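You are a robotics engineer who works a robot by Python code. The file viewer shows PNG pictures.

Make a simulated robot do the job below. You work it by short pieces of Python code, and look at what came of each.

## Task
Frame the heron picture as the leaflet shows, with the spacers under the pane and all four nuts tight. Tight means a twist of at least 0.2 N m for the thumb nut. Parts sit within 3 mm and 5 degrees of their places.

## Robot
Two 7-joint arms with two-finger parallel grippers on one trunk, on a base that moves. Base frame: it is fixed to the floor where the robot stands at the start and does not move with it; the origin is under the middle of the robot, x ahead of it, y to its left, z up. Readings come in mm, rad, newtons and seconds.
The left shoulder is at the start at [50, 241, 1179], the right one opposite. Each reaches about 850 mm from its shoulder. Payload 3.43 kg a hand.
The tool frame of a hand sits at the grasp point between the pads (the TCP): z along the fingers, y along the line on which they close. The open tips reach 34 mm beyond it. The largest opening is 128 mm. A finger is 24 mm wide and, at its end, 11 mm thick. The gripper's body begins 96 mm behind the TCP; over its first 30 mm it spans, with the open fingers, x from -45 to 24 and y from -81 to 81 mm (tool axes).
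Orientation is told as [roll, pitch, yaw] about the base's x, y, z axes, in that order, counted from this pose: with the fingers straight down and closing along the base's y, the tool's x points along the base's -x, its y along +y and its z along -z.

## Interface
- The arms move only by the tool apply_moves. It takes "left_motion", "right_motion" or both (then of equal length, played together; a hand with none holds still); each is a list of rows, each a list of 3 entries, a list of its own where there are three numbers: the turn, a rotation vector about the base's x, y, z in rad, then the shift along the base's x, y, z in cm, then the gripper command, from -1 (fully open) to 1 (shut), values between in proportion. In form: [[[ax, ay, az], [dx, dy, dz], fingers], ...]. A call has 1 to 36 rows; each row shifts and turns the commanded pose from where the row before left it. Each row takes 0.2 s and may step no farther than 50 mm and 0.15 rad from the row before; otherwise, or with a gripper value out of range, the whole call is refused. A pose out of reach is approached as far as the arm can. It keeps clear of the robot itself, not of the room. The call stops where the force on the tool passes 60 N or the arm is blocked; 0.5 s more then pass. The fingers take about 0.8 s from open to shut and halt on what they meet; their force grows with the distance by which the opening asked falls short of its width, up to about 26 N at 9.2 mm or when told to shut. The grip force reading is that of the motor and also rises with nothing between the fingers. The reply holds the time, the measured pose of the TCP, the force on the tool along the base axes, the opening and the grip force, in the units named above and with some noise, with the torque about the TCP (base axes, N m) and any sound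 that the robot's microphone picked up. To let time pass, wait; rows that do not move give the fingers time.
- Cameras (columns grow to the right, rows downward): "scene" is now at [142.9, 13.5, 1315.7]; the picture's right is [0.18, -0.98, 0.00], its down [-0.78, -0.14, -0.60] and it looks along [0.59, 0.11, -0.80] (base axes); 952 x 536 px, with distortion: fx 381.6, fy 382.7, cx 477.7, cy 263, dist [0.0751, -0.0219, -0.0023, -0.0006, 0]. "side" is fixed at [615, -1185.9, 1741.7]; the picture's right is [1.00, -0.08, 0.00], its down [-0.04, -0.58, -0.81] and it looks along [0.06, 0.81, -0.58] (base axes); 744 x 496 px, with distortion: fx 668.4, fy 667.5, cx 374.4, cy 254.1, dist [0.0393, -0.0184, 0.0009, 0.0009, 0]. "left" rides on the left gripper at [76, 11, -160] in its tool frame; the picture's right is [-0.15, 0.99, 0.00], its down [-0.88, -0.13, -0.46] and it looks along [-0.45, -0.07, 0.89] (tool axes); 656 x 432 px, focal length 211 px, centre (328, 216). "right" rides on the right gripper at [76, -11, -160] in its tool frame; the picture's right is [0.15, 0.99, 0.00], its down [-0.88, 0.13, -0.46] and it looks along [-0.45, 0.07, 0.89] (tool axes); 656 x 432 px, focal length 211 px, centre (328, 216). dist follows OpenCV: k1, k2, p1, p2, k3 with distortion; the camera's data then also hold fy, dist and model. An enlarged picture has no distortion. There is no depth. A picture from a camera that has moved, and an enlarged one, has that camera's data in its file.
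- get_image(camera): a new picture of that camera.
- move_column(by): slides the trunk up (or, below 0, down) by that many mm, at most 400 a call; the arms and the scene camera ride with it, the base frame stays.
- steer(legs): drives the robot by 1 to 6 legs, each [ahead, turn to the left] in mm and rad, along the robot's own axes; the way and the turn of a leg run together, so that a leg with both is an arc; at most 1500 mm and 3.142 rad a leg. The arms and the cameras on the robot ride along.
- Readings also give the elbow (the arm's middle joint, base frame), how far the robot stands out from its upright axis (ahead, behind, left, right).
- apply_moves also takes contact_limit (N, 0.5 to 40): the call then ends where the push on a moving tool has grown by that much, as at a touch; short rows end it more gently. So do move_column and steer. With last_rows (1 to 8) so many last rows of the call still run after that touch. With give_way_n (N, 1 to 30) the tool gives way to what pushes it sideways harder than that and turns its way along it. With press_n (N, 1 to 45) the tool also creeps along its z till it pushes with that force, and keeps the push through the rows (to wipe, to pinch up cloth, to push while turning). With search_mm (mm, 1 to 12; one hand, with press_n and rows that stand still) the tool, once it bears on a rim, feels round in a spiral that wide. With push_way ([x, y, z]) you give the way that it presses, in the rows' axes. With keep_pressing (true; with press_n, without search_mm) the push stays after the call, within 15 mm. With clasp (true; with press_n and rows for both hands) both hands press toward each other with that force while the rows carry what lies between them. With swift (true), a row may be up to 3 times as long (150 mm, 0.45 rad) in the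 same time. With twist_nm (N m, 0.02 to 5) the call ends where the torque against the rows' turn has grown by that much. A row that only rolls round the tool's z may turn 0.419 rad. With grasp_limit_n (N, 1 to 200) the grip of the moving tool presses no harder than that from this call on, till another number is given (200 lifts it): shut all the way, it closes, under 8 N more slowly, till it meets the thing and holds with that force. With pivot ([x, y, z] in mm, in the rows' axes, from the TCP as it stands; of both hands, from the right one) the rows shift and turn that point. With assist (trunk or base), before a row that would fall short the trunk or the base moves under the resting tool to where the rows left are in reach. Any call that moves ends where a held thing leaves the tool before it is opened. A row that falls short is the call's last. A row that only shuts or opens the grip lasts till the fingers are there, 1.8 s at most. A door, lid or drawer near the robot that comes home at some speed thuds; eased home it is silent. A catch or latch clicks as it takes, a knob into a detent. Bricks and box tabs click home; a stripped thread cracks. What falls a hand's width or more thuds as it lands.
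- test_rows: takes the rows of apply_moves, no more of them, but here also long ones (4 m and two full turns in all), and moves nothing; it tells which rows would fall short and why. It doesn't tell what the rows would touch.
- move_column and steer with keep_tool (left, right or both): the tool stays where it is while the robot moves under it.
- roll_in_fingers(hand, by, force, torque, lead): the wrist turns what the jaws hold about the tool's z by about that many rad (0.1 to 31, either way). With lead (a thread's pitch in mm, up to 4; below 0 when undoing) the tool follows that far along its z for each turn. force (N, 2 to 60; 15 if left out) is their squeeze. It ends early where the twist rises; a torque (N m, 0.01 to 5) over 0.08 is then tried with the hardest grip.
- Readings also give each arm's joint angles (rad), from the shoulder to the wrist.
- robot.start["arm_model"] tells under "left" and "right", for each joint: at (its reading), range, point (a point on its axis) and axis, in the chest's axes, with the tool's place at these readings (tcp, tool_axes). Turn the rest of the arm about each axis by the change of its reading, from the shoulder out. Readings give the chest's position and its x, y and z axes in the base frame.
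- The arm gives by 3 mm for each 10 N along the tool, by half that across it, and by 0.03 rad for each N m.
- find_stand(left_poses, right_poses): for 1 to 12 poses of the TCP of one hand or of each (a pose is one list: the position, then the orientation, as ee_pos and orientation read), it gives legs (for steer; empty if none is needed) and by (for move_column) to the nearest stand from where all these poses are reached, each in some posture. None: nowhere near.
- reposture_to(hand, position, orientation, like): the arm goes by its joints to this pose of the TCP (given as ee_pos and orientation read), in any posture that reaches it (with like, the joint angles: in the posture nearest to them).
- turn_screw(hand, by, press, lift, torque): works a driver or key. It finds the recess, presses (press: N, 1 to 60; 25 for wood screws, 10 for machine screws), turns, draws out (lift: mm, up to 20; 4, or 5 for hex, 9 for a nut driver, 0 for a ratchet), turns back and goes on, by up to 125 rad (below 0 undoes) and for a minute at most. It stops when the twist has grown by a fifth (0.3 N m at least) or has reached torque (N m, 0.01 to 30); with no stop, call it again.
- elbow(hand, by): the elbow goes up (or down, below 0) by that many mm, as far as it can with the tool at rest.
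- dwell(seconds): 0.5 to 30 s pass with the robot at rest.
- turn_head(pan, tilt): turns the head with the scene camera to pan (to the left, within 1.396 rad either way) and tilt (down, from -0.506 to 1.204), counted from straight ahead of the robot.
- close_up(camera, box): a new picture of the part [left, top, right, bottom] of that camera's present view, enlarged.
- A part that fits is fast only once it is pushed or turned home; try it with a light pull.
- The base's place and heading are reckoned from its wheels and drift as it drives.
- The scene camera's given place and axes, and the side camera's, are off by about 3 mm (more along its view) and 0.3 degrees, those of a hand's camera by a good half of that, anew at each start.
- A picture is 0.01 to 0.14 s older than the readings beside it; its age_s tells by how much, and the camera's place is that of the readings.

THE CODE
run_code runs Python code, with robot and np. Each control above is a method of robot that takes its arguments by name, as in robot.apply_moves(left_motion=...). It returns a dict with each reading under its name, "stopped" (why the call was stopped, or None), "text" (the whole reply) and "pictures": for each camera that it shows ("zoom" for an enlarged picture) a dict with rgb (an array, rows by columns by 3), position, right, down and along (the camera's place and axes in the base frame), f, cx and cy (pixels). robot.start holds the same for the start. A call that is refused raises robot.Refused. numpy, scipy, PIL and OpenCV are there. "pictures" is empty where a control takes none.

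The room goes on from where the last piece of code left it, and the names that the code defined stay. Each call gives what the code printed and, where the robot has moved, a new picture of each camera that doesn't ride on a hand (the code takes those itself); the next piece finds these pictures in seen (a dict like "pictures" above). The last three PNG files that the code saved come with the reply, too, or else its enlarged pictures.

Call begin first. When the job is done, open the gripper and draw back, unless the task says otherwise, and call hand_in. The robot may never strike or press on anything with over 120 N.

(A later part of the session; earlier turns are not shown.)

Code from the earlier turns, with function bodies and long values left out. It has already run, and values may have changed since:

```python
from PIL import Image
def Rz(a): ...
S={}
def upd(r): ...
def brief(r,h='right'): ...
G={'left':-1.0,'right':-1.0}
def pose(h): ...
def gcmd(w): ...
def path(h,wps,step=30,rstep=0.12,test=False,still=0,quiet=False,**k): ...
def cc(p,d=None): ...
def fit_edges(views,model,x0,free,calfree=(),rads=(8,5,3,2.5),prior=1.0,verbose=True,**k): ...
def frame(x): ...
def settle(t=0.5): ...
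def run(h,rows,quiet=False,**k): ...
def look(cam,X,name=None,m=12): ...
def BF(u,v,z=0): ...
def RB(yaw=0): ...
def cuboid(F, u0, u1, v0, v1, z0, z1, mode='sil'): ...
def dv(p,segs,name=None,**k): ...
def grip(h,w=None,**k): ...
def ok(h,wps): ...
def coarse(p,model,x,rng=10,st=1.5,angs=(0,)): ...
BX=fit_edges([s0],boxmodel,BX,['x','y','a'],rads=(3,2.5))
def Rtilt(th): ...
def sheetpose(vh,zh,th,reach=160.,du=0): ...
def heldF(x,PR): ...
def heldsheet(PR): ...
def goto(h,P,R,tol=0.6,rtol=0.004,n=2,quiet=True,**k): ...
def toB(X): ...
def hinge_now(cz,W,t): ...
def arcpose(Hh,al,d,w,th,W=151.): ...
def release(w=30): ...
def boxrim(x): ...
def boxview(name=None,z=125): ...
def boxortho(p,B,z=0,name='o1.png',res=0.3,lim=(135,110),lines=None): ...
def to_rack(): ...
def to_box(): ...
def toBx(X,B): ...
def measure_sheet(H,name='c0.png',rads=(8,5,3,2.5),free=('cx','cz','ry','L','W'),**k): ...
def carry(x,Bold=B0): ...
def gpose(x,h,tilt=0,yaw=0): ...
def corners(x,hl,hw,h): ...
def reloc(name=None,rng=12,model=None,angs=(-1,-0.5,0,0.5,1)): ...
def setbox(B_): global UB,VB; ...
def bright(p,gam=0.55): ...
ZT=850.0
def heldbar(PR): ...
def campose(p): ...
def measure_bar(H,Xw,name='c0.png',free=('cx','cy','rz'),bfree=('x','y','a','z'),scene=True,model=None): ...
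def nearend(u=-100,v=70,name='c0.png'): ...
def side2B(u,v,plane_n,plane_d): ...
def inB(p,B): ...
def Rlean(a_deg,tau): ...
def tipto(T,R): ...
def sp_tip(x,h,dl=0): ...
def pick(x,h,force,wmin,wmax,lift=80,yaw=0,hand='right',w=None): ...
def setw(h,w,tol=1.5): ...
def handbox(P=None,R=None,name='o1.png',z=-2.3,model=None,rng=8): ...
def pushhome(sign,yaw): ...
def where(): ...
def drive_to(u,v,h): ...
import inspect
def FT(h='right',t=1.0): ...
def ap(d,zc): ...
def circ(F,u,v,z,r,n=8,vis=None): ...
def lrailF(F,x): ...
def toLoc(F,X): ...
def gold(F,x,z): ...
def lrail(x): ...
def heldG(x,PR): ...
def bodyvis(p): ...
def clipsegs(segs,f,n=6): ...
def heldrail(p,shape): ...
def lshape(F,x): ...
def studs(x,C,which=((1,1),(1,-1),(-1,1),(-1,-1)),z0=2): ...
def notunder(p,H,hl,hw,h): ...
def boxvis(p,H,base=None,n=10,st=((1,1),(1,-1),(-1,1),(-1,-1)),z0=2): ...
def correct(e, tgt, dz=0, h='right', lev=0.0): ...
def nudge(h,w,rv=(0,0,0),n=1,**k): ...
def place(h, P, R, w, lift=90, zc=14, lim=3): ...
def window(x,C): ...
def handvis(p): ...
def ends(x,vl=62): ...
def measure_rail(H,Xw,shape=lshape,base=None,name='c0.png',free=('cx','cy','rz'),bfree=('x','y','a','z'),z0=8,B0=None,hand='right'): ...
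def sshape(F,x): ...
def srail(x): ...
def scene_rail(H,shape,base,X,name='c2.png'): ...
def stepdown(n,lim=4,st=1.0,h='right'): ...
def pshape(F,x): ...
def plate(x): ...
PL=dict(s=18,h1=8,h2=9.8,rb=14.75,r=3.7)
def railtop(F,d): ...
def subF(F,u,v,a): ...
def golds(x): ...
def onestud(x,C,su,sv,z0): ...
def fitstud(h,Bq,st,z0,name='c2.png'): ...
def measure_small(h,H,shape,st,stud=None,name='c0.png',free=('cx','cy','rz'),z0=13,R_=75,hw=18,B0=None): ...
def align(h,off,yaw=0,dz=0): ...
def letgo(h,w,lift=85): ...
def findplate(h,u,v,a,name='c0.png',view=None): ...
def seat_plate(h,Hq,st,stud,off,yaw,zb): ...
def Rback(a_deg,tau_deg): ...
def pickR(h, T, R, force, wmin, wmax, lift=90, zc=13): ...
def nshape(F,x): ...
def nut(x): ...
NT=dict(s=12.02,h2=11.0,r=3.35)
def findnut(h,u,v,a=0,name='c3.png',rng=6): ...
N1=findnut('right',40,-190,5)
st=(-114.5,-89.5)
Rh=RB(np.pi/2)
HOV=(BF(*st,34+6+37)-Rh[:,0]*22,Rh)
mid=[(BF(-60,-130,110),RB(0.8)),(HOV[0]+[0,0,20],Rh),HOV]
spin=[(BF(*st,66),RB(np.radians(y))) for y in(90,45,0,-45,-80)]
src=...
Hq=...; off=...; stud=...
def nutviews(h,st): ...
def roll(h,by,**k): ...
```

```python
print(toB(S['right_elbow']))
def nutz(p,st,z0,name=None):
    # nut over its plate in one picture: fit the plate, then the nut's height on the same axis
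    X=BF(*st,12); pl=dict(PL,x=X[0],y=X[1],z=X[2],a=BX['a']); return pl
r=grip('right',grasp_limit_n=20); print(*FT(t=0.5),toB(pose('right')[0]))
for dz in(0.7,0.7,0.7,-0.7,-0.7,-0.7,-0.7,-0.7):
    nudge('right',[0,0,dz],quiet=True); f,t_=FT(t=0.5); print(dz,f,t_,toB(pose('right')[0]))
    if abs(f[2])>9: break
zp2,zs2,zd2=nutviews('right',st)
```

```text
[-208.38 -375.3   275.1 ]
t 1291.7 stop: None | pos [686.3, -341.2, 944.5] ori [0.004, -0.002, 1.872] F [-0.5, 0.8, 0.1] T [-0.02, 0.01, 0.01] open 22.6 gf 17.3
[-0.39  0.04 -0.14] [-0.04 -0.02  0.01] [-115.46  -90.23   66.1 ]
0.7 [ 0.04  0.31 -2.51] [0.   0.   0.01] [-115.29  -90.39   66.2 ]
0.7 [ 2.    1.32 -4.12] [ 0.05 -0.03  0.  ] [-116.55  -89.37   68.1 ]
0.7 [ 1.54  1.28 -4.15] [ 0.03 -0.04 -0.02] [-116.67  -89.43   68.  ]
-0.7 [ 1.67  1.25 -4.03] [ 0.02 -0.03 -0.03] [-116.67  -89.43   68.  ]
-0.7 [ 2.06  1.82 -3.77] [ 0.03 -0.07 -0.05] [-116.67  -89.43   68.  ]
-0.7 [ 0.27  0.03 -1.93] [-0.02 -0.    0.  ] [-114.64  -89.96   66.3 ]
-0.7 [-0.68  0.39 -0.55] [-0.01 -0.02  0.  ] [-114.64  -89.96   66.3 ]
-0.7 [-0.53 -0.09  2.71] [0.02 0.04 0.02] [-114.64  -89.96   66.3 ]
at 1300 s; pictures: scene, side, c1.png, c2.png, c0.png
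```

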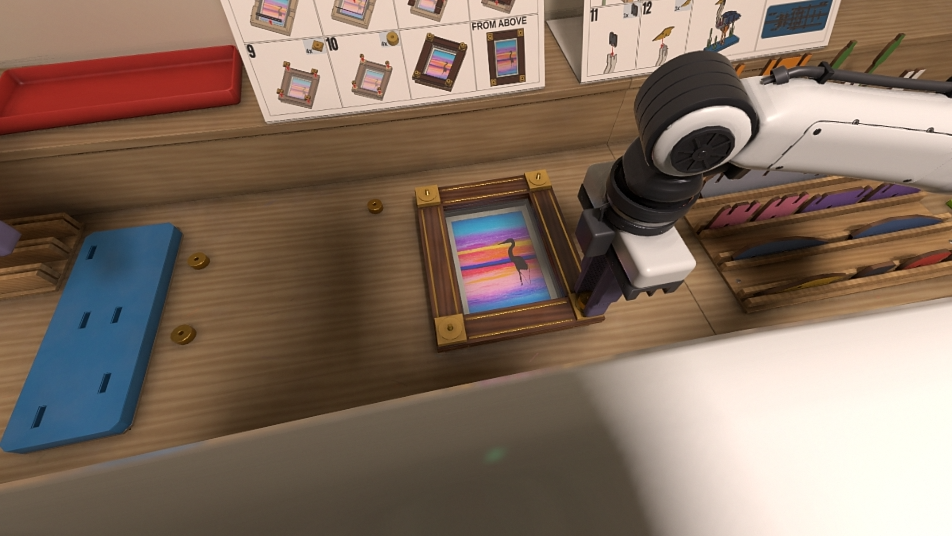

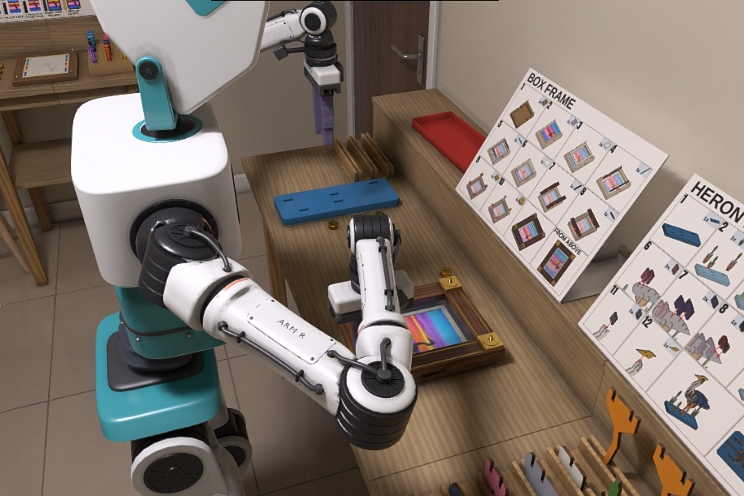

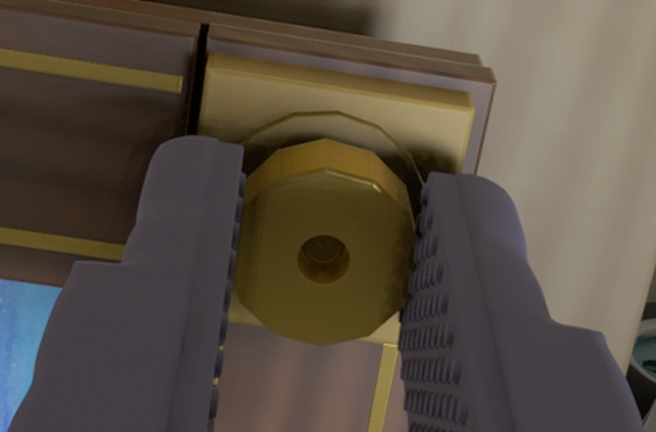

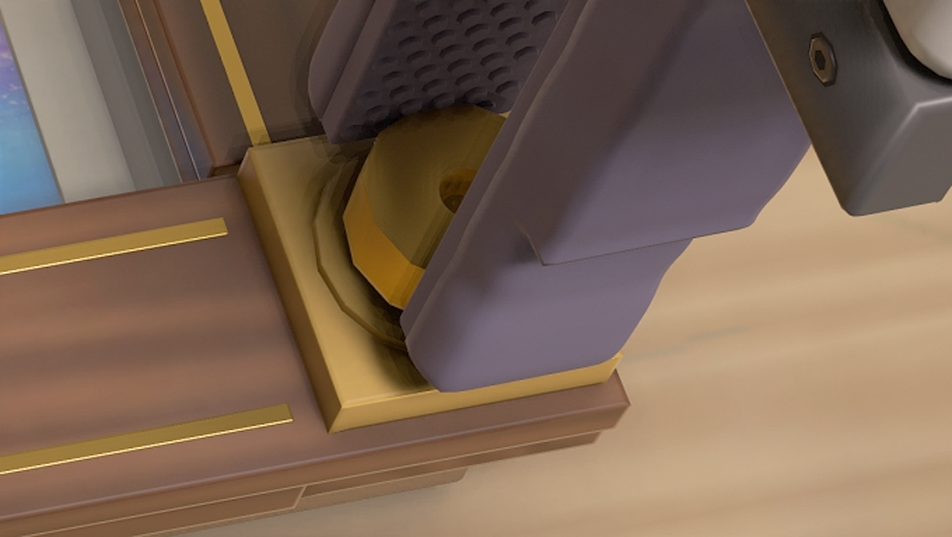

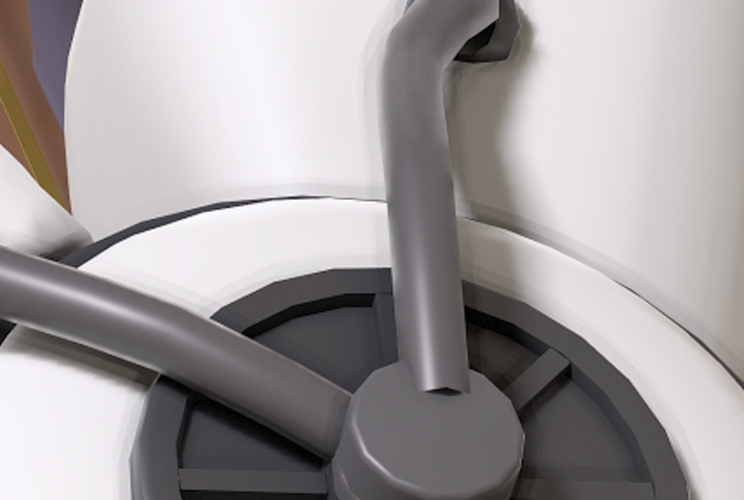

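```python
Pn,Rn=pose('right')
if ok('right',[(Pn,Rz(-a)@Rn) for a in(0.9,1.8,2.618)]):
    for i in range(3):
        r=run('right',[[[0,0,-0.8727/7],[0,0,0],G['right']]]*7,press_n=4,quiet=True); f,t_=FT(t=0.5); print(f,t_,toB(pose('right')[0]),S['right_opening'],S['right_joint angles'][6])
        if r['stopped']: break
zp3,zs3,zd3=nutviews('right',st)
```

```text
[ 0.1  -0.26  2.88] [ 0.01 -0.01  0.  ] [-114.86  -90.     66.1 ] 22.6 0.613
[-0.27 -0.26  3.13] [-0.    0.02  0.05] [-114.93  -89.87   66.  ] 22.6 1.485
[-0.29  0.33  3.5 ] [0.01 0.05 0.05] [-114.99  -89.75   65.8 ] 22.6 2.351
at 1307 s; pictures: scene, side, c1.png, c2.png, c0.png
```

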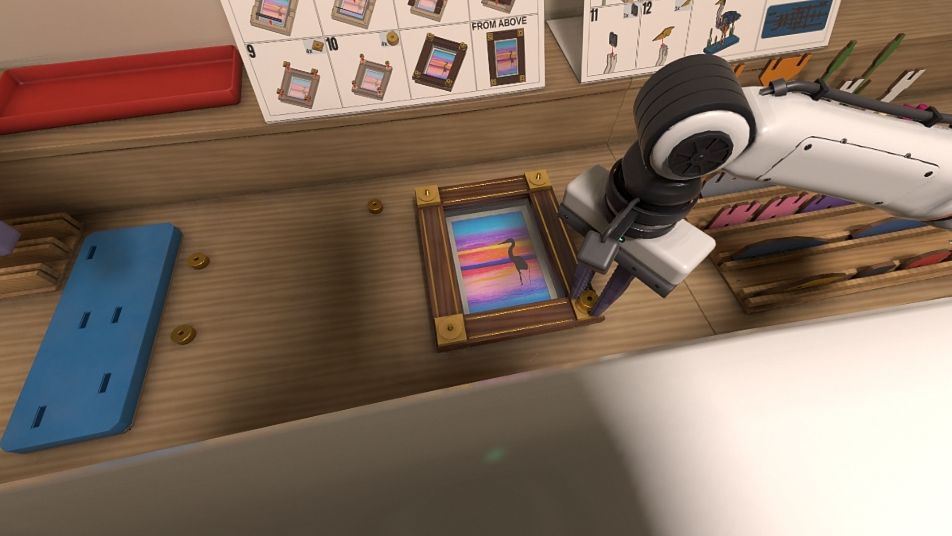

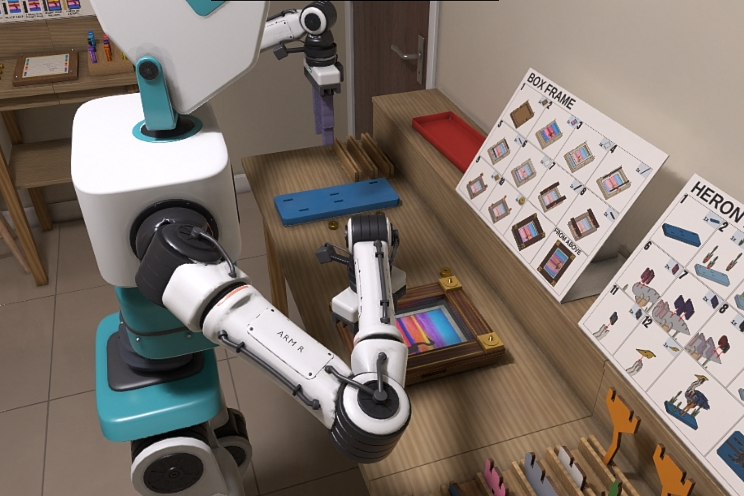

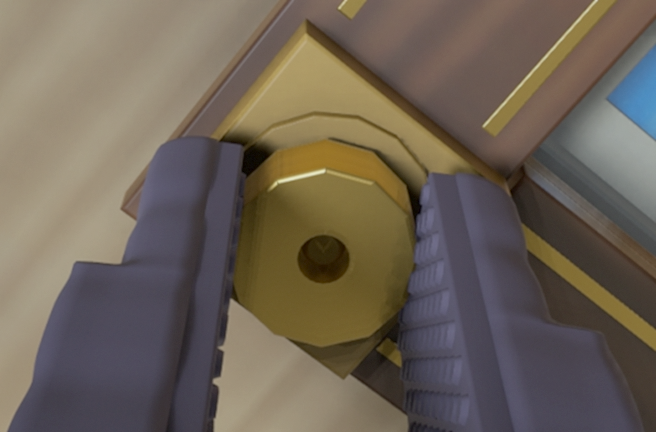

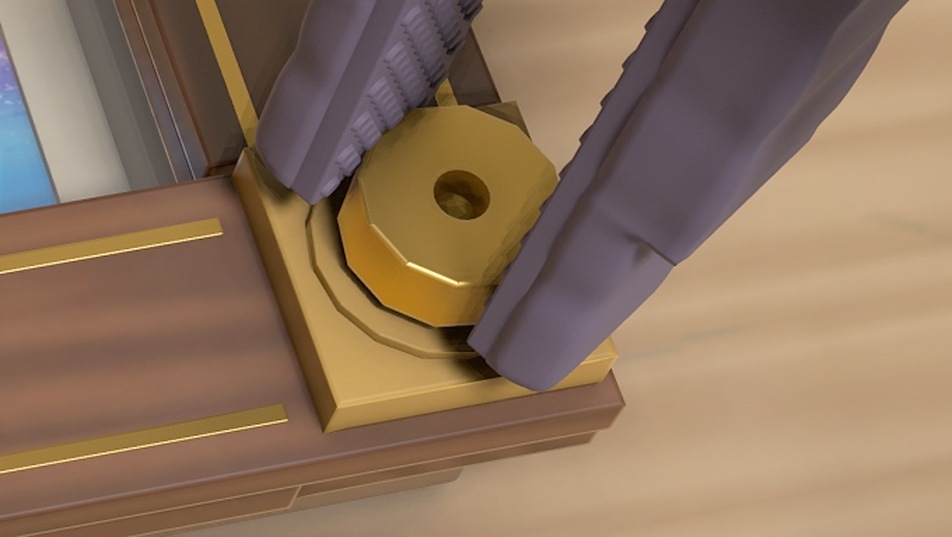

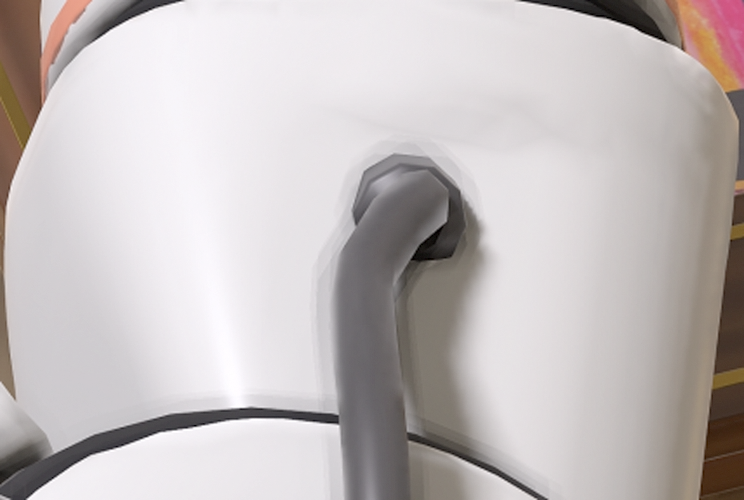

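```python
def back(h,ang,w=33):
    if not setw(h,w): return False
    n=int(np.ceil(abs(ang)/0.14)); r=run(h,[[[0,0,ang/n],[0,0,0],G[h]]]*n,quiet=True,contact_limit=6); settle(); return not r['stopped']
if back('right',2.618):
    r=roll('right',12.566,force=15,lead=1.0,torque=0.06)
    settle(); print(toB(S['right_elbow']))
    zp4,zs4,zd4=nutviews('right',st)
```

```text
['fingers rolled: 12.566', 'strokes: 6']
t 1363.0 stop: None | pos [686.1, -340.6, 941.0] ori [0.007, 0.002, 1.873] F [0.0, 0.2, -0.4] T [0.01, 0.01, 0.0] open 37.6 gf 0.1
[-115.47  -89.6    62.6 ] [0.965, 0.897, -1.068, 2.316, 1.309, -1.822, -0.284]
[-213.55 -365.31  230.6 ]
at 1364 s; pictures: scene, side, c1.png, c2.png, c0.png
```

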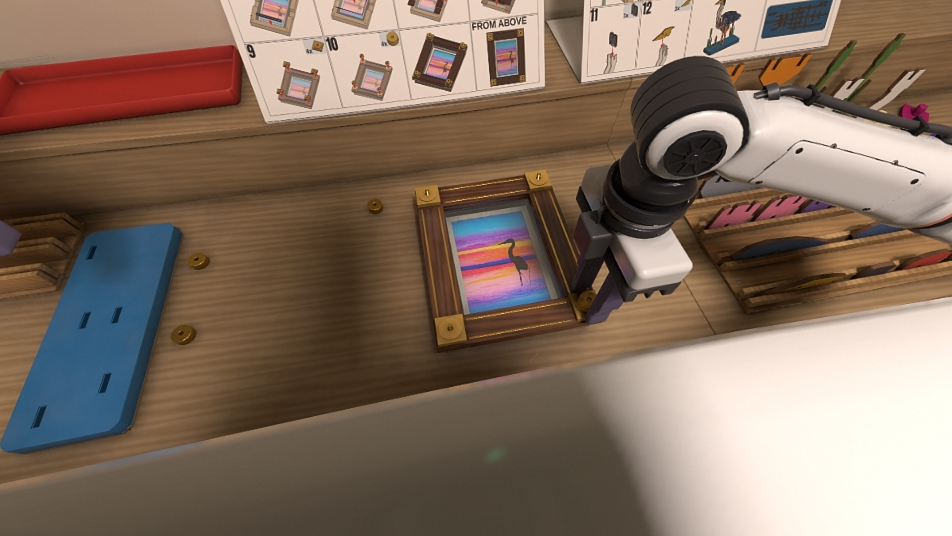

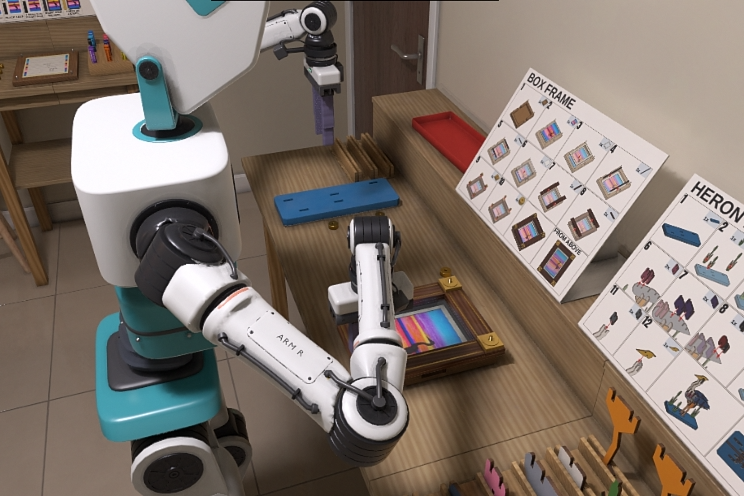

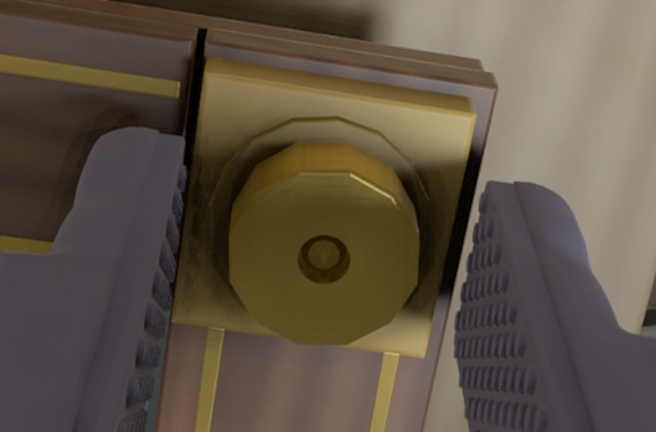

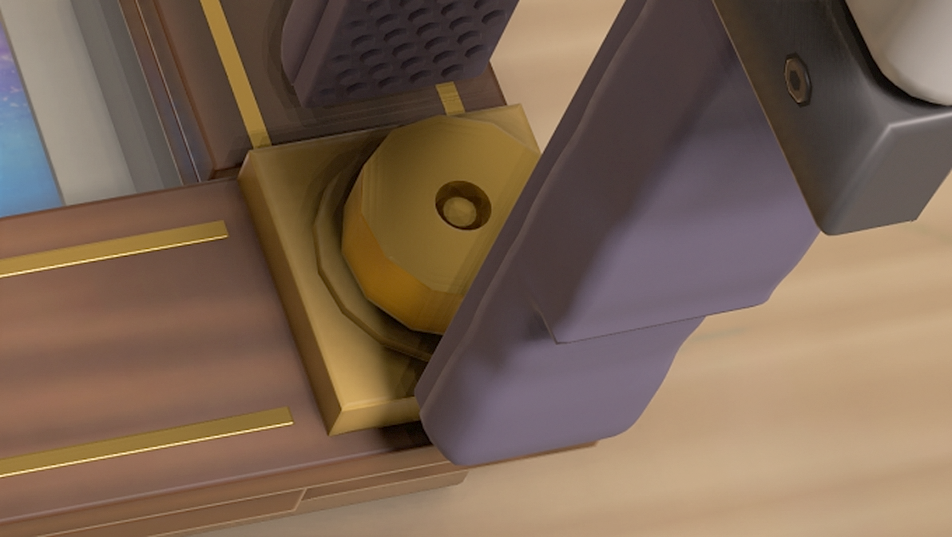

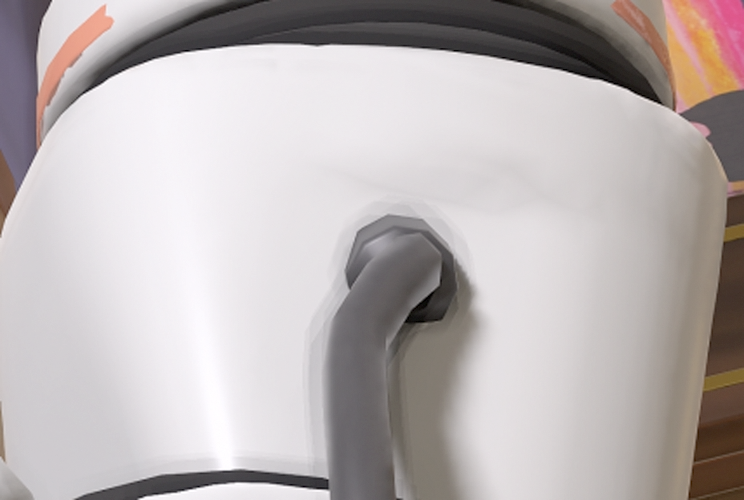

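```python
r=roll('right',25,force=15,lead=1.0,torque=0.06)
settle(); print(toB(S['right_elbow']))
zp4,zs4,zd4=nutviews('right',st)
```

```text
['fingers rolled: 5.009', 'strokes: 4', 'stopped: the twist at the wrist rose to the torque asked for']
t 1390.9 stop: the twist at the wrist rose to the torque asked for | pos [685.7, -340.4, 940.3] ori [0.005, 0.003, 0.533] F [-0.4, -1.0, -0.1] T [-0.01, 0.0, 0.04] open 35.6 gf 0.1
[-115.79  -89.29   61.9 ] [0.838, 0.853, -0.929, 2.32, 1.26, -1.906, 1.023]
[-223.46 -357.1   206.8 ]
at 1391 s; pictures: scene, side, c1.png, c2.png, c0.png
```

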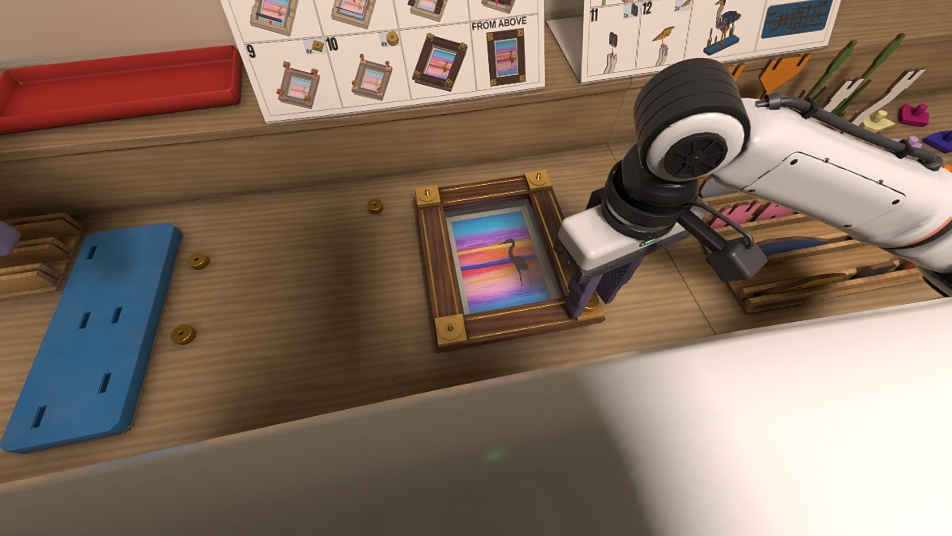

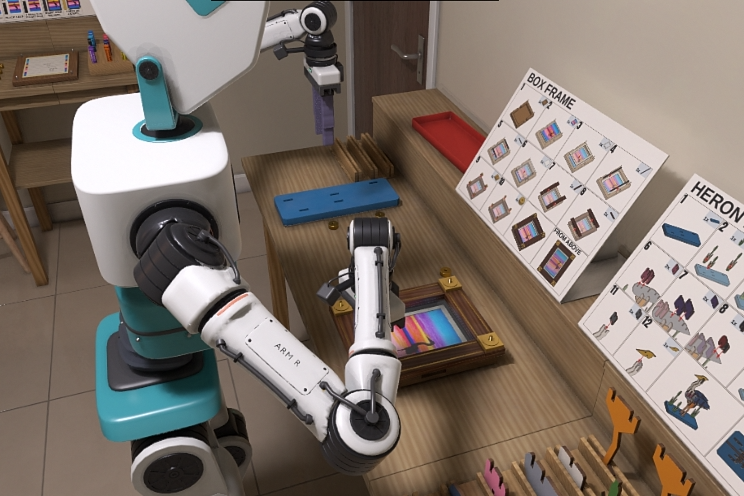

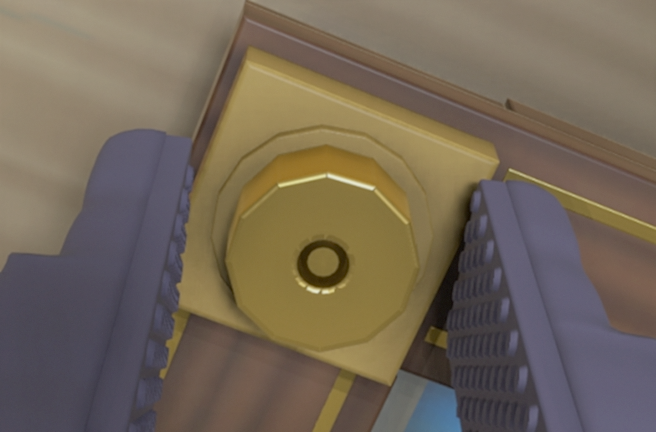

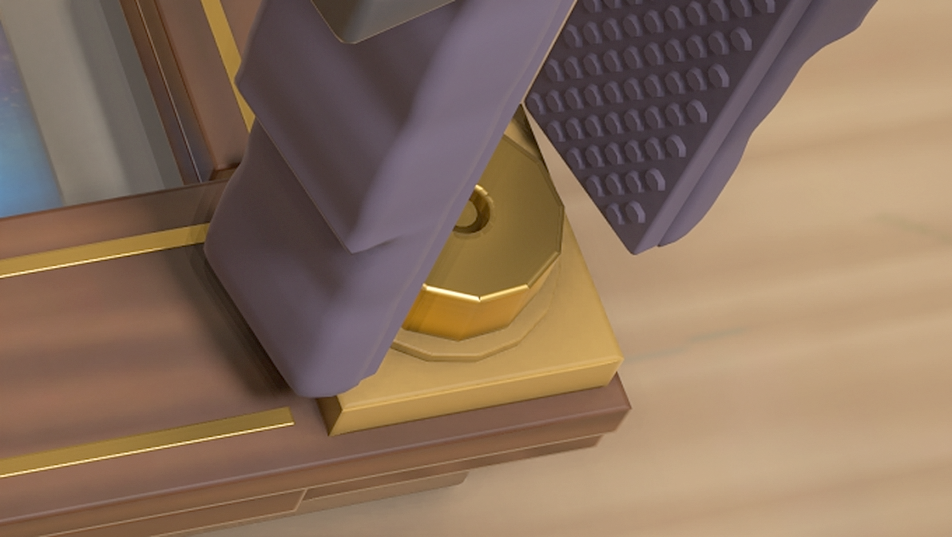

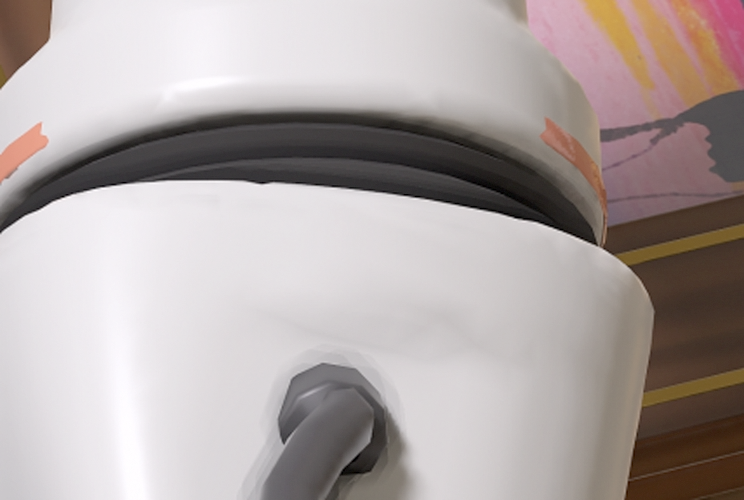

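```python
r=upd(robot.elbow(hand='right',by=80)); settle(); print(toB(S['right_elbow']),toB(pose('right')[0]),r['stopped'])
def tq(h,n=3):
    v=[FT(h,t=0.5) for i in range(n)]; return np.mean([a[0] for a in v],0),np.mean([a[1] for a in v],0)
print('open',*tq('right'))
r=grip('right',grasp_limit_n=200); print('shut',*tq('right'),S['right_opening'],S['right_gripper_force'])
for i in range(12):
    run('right',[[[0,0,-0.08],[0,0,0],G['right']]],quiet=True); f,t_=tq('right',2); print(i,f,t_,S['right_orientation'][2],S['right_opening'])
    if t_[2]>0.26: break
zp4,zs4,zd4=nutviews('right',st)
```

```text
[-207.17 -377.45  282.7 ] [-115.76  -89.2    62.  ] None
open [ 0.07 -0.24 -0.03] [-0.  0.  0.]
t 1395.4 stop: None | pos [685.7, -340.3, 940.4] ori [0.005, 0.003, 0.533] F [0.4, 0.0, -0.1] T [-0.06, 0.0, -0.02] open 22.2 gf 26.3
shut [-0.29 -0.34  0.05] [ 0.02 -0.   -0.02] 22.2 25.9
0 [0.05 0.11 0.06] [-0.02 -0.01  0.03] 0.459 22.2
1 [-0.21  0.04 -0.27] [-0.01  0.    0.07] 0.377 22.2
2 [0.03 0.07 0.03] [0.04 0.02 0.04] 0.296 22.2
3 [0.17 0.01 0.01] [ 0.01 -0.02  0.05] 0.215 22.2
4 [-0.16  0.01 -0.06] [ 0.02 -0.02  0.07] 0.134 22.2
5 [-0.14 -0.05  0.2 ] [-0.01  0.    0.05] 0.056 22.2
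6 [ 0.15 -0.48  0.19] [ 0.   -0.01  0.06] -0.024 22.2
7 [-0.16 -0.32  0.19] [0.   0.01 0.05] -0.103 22.2
8 [-0.11 -0.09 -0.07] [0.   0.02 0.06] -0.182 22.2
9 [ 0.03 -0.1   0.18] [-0.02  0.    0.06] -0.262 22.1
10 [-0.   -0.18  0.19] [ 0.01 -0.02  0.1 ] -0.342 22.1
11 [ 0.25 -0.19 -0.02] [-0.02  0.01  0.08] -0.422 22.1
at 1415 s; pictures: scene, side, c1.png, c2.png, c0.png
```

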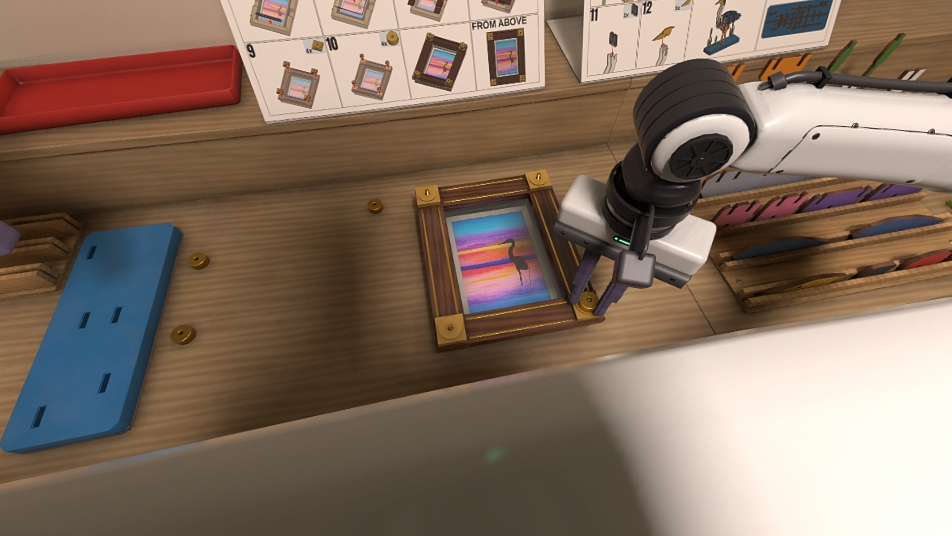

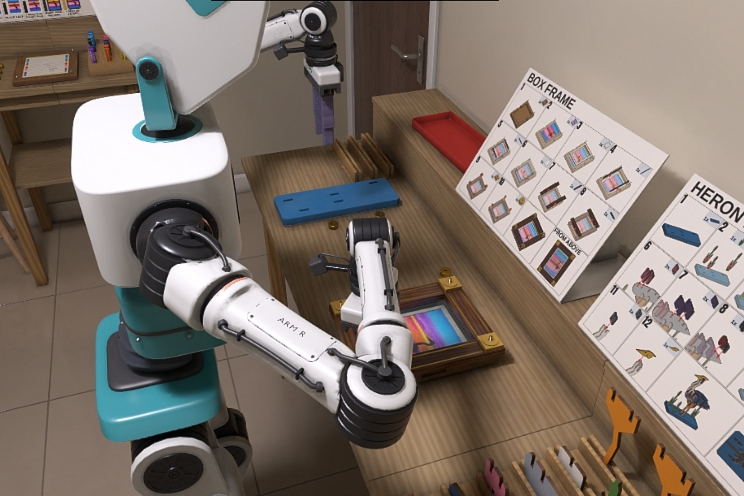

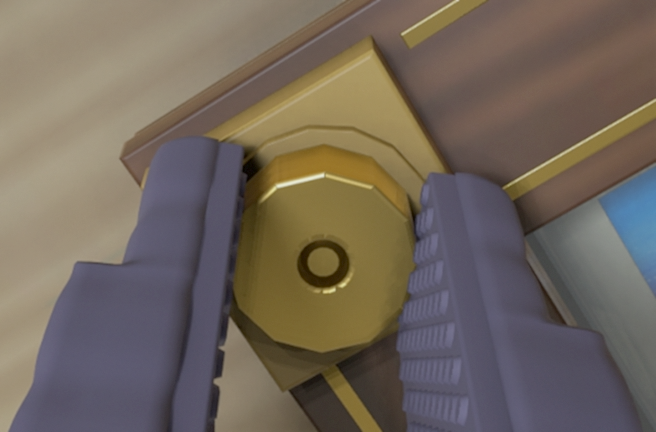

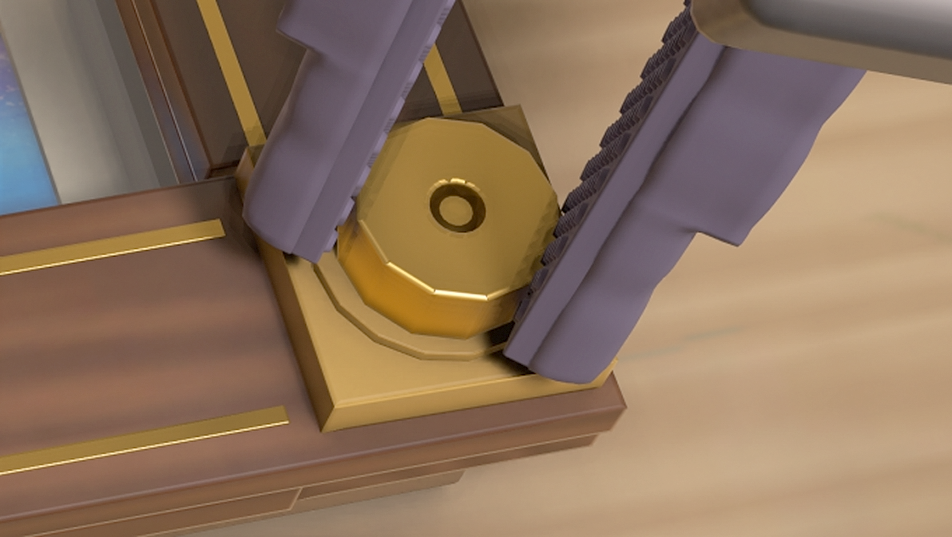

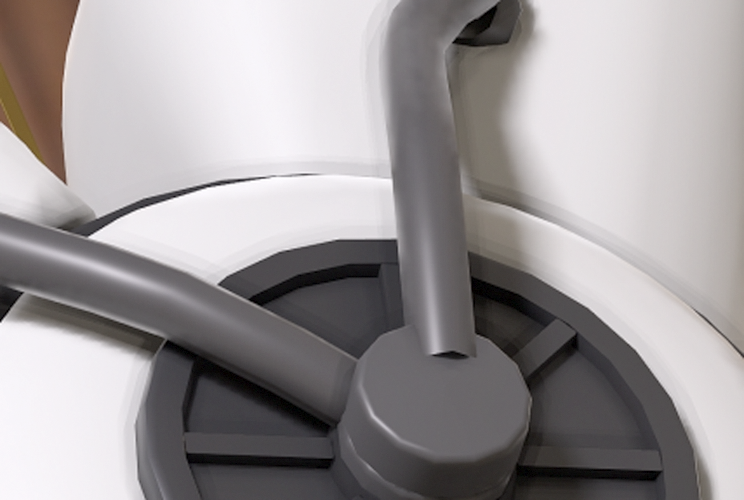

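```python
def tighten(h,target=0.28,maxang=9.0,swing=2.094,jlim=2.6):
    tot=0; log=[]; sg=1 if h=='right' else -1
    while tot<maxang:
        if sg*S[h+'_joint angles'][6]>jlim:
            if not back(h,swing): print('back failed'); break
            grip(h,grasp_limit_n=200,quiet=True); settle(0.5)
        last=log[-1][1] if log else 0; step=0.14 if last<0.12 else 0.05
        r=run(h,[[[0,0,-step],[0,0,-0.1*step/6.283],G[h]]],quiet=True); tot+=step
        if r['stopped']: break
        t=r[h+'_wrist_torque'][2]
        if t>0.11: f,t_=tq(h,2); t=t_[2]
        log.append((round(tot,2),round(float(t),2)))
        if t>target:
            f,t_=tq(h,4); print('held twist',t_,f)
            if t_[2]>target-0.02: break
        if len(log)>8 and min(l[1] for l in log[-8:])>0.14 and log[-1][1]-log[-8][1]<0.02: print('twist no longer rises'); break
    print(log); print(toB(pose(h)[0]),S[h+'_opening'],S[h+'_joint angles'],toB(S[h+'_elbow'])); return log
log=tighten('right')
zp4,zs4,zd4=nutviews('right',st)
```

```text
twist no longer rises
[(0.14, 0.09), (0.28, 0.07), (0.42, 0.12), (0.47, 0.17), (0.52, 0.1), (0.66, 0.15), (0.71, 0.11), (0.85, 0.08), (0.99, 0.07), (1.13, 0.01), (1.27, 0.08), (1.41, 0.1), (1.55, 0.16), (1.6, 0.2), (1.65, 0.18), (1.7, 0.19), (1.75, 0.17), (1.8, 0.18), (1.85, 0.13), (1.9, 0.17), (1.95, 0.19), (2.0, 0.18), (2.05, 0.22), (2.1, 0.23), (2.15, 0.26), (2.2, 0.21), (2.25, 0.2), (2.3, 0.18)]
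[-115.63  -89.45   62.  ] 23.3 [1.203, 0.967, -1.323, 2.327, 1.382, -1.66, 2.248] [-212.26 -375.98  272.  ]
at 1462 s; pictures: scene, side, c1.png, c2.png, c0.png
```

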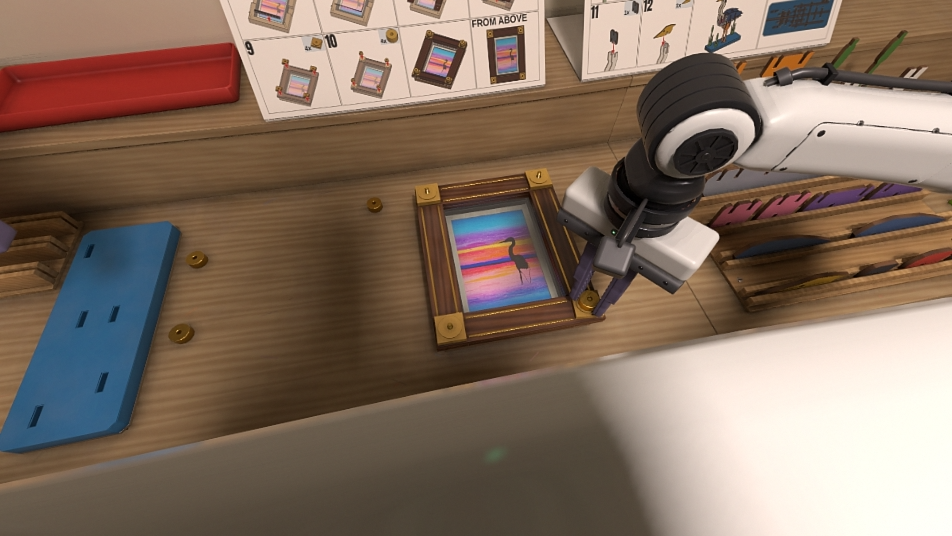

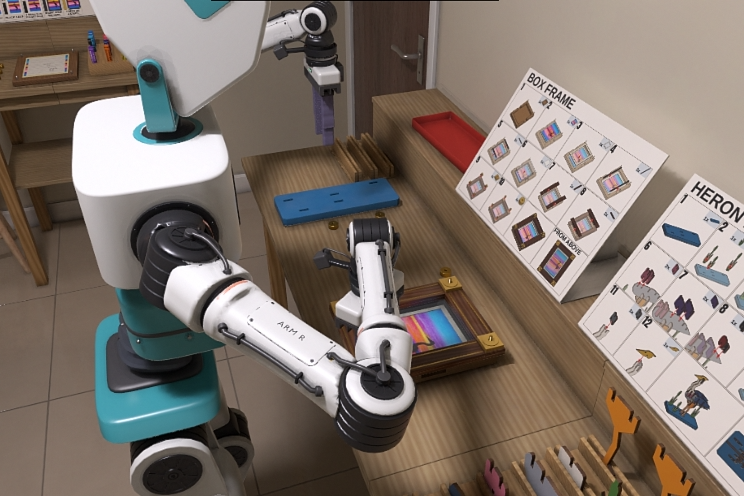

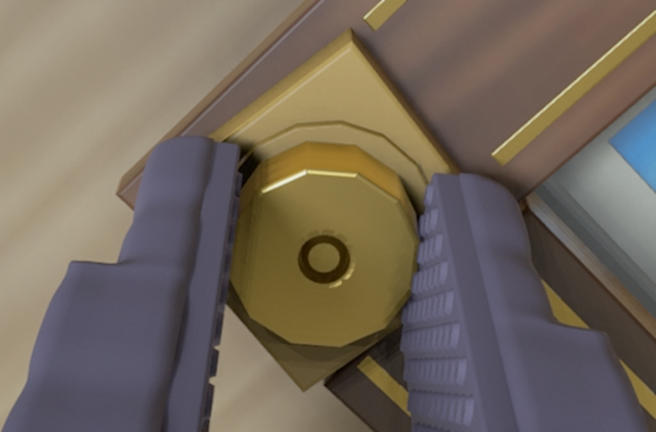

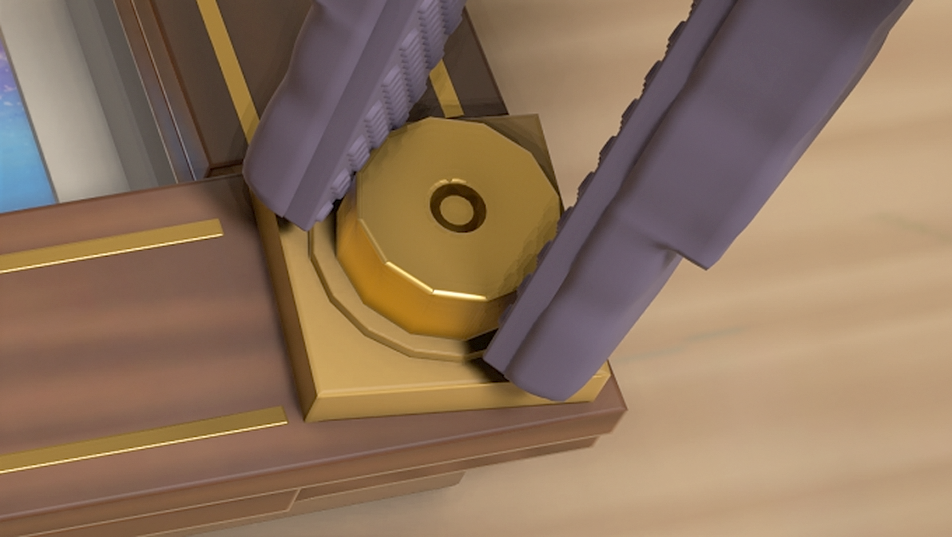

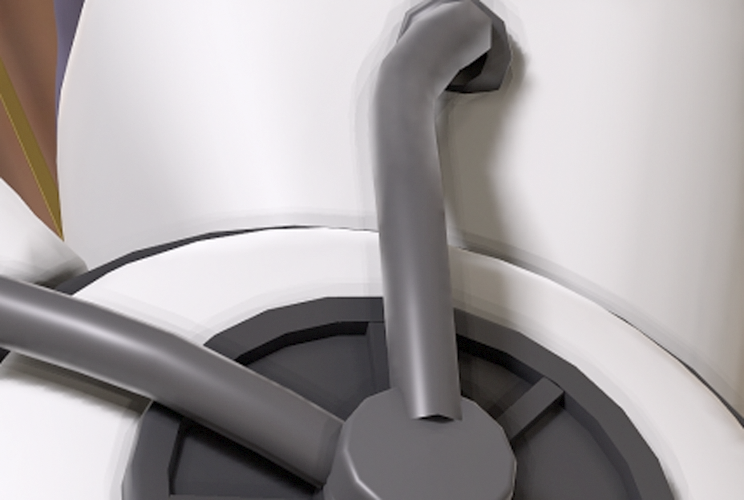

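```python
def nofinger(p):
    q=dict(p); q['nomask']=0; return q
def scenevis(h):
    # False where a finger or the body of hand h hides a point from a fixed camera at C
    P,R=pose(h); w=S[h+'_opening']/2
    def f(X,C):
        x=(X-P)@R; c=(C-P)@R; d=(c-x)/np.linalg.norm(c-x); y=x+np.outer(np.arange(0.5,220,2.),d)
        th_=np.where(y[:,2]>0,13,np.where(y[:,2]>-30,22,30))
        fin=(y[:,2]<35)&(y[:,2]>-96)&(np.abs(y[:,0])<14)&(np.abs(y[:,1])>w-1.5)&(np.abs(y[:,1])<w+th_)
        body=(y[:,2]<=-96)&(y[:,0]>-46)&(y[:,0]<30)&(np.abs(y[:,1])<85)
        return not np.any(fin|body)
    return f
def splitsegs(segs,f,n):
    out=[]
    for s in segs:
        k=n if np.linalg.norm(s[1]-s[0])>20 else 1
        for i in range(k):
            a=s[0]+(s[1]-s[0])*i/k; b=s[0]+(s[1]-s[0])*(i+1)/k; v=s[2] if len(s)>2 else None
            out.append((a,b,(lambda C,a=a,b=b,v=v:(v is None or v(C)) and f(a,C) and f(b,C))))
    return out
def corner(st,hands=('right',),cam='scene',name='c2.png',a0=0,zn=22.5,rngs=np.arange(-12,12.1,2)):
    p=bright(look(cam,np.array([BF(st[0]+a,st[1]+b,z) for a in(-26,26) for b in(-26,26) for z in(12,36)]),m=1),0.7); p['nomask']=1
    fs=[scenevis(h) for h in hands]; f=lambda X,C:all(g(X,C) for g in fs)
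    X=BF(*st,12); x=dict(PL,x=X[0],y=X[1],z=X[2],a=BX['a']+a0)
    def mp(x):
        F=frame(x); C=cc(p)['position']; s=cuboid(F,-18,18,-18,18,0,8); s=[q for q in s if abs(q[0][2]-q[1][2])<1]
        def notnut(Y,C):
            c=toLoc(F,C); y=toLoc(F,Y)
            return all(np.linalg.norm((y+(c-y)*(z-y[2])/(c[2]-y[2]))[:2])>r_ for z,r_ in((9.9,15.8),(16,13.5),(zn-12+12,13.5)))
        return splitsegs(s,lambda Y,C:f(Y,C) and notnut(Y,C),6)
    x=coarse(p,mp,x,rng=3,st=0.5,angs=rngs); x=fit_edges([p],mp,x,['x','y','a'],rads=(6,4,3),thr=1.0,sp=4,verbose=False)
    n=dict(NT,x=x['x'],y=x['y'],z=BX['z']+zn,a=BX['a']); mn=lambda n:splitsegs(nut(n),f,1)
    n=coarse(p,mn,n,rng=1.5,st=0.5,angs=np.arange(-15,15,3)); n=fit_edges([p],mn,n,['x','y','a'],rads=(6,4,3),thr=1.0,sp=3,verbose=False)
    if name: dv(p,mp(x)+mn(n),name,scale=1)
    return round(x['a']-BX['a'],1),round((n['a']-BX['a'])%30,1)
print(corner(st),*tq('right'))
for s_,nm in(((-114.5,89.5),'c0.png'),((114.5,-89.5),'c1.png')): print(corner(s_,name=nm))
```

```text
(np.float64(-6.8), np.float64(10.5)) [-0.17 -0.08 -0.01] [0.   0.   0.12]
(np.float64(-1.1), np.float64(28.9))
(np.float64(0.1), np.float64(6.8))
at 1464 s; pictures: scene, side, c2.png, c0.png, c1.png
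```

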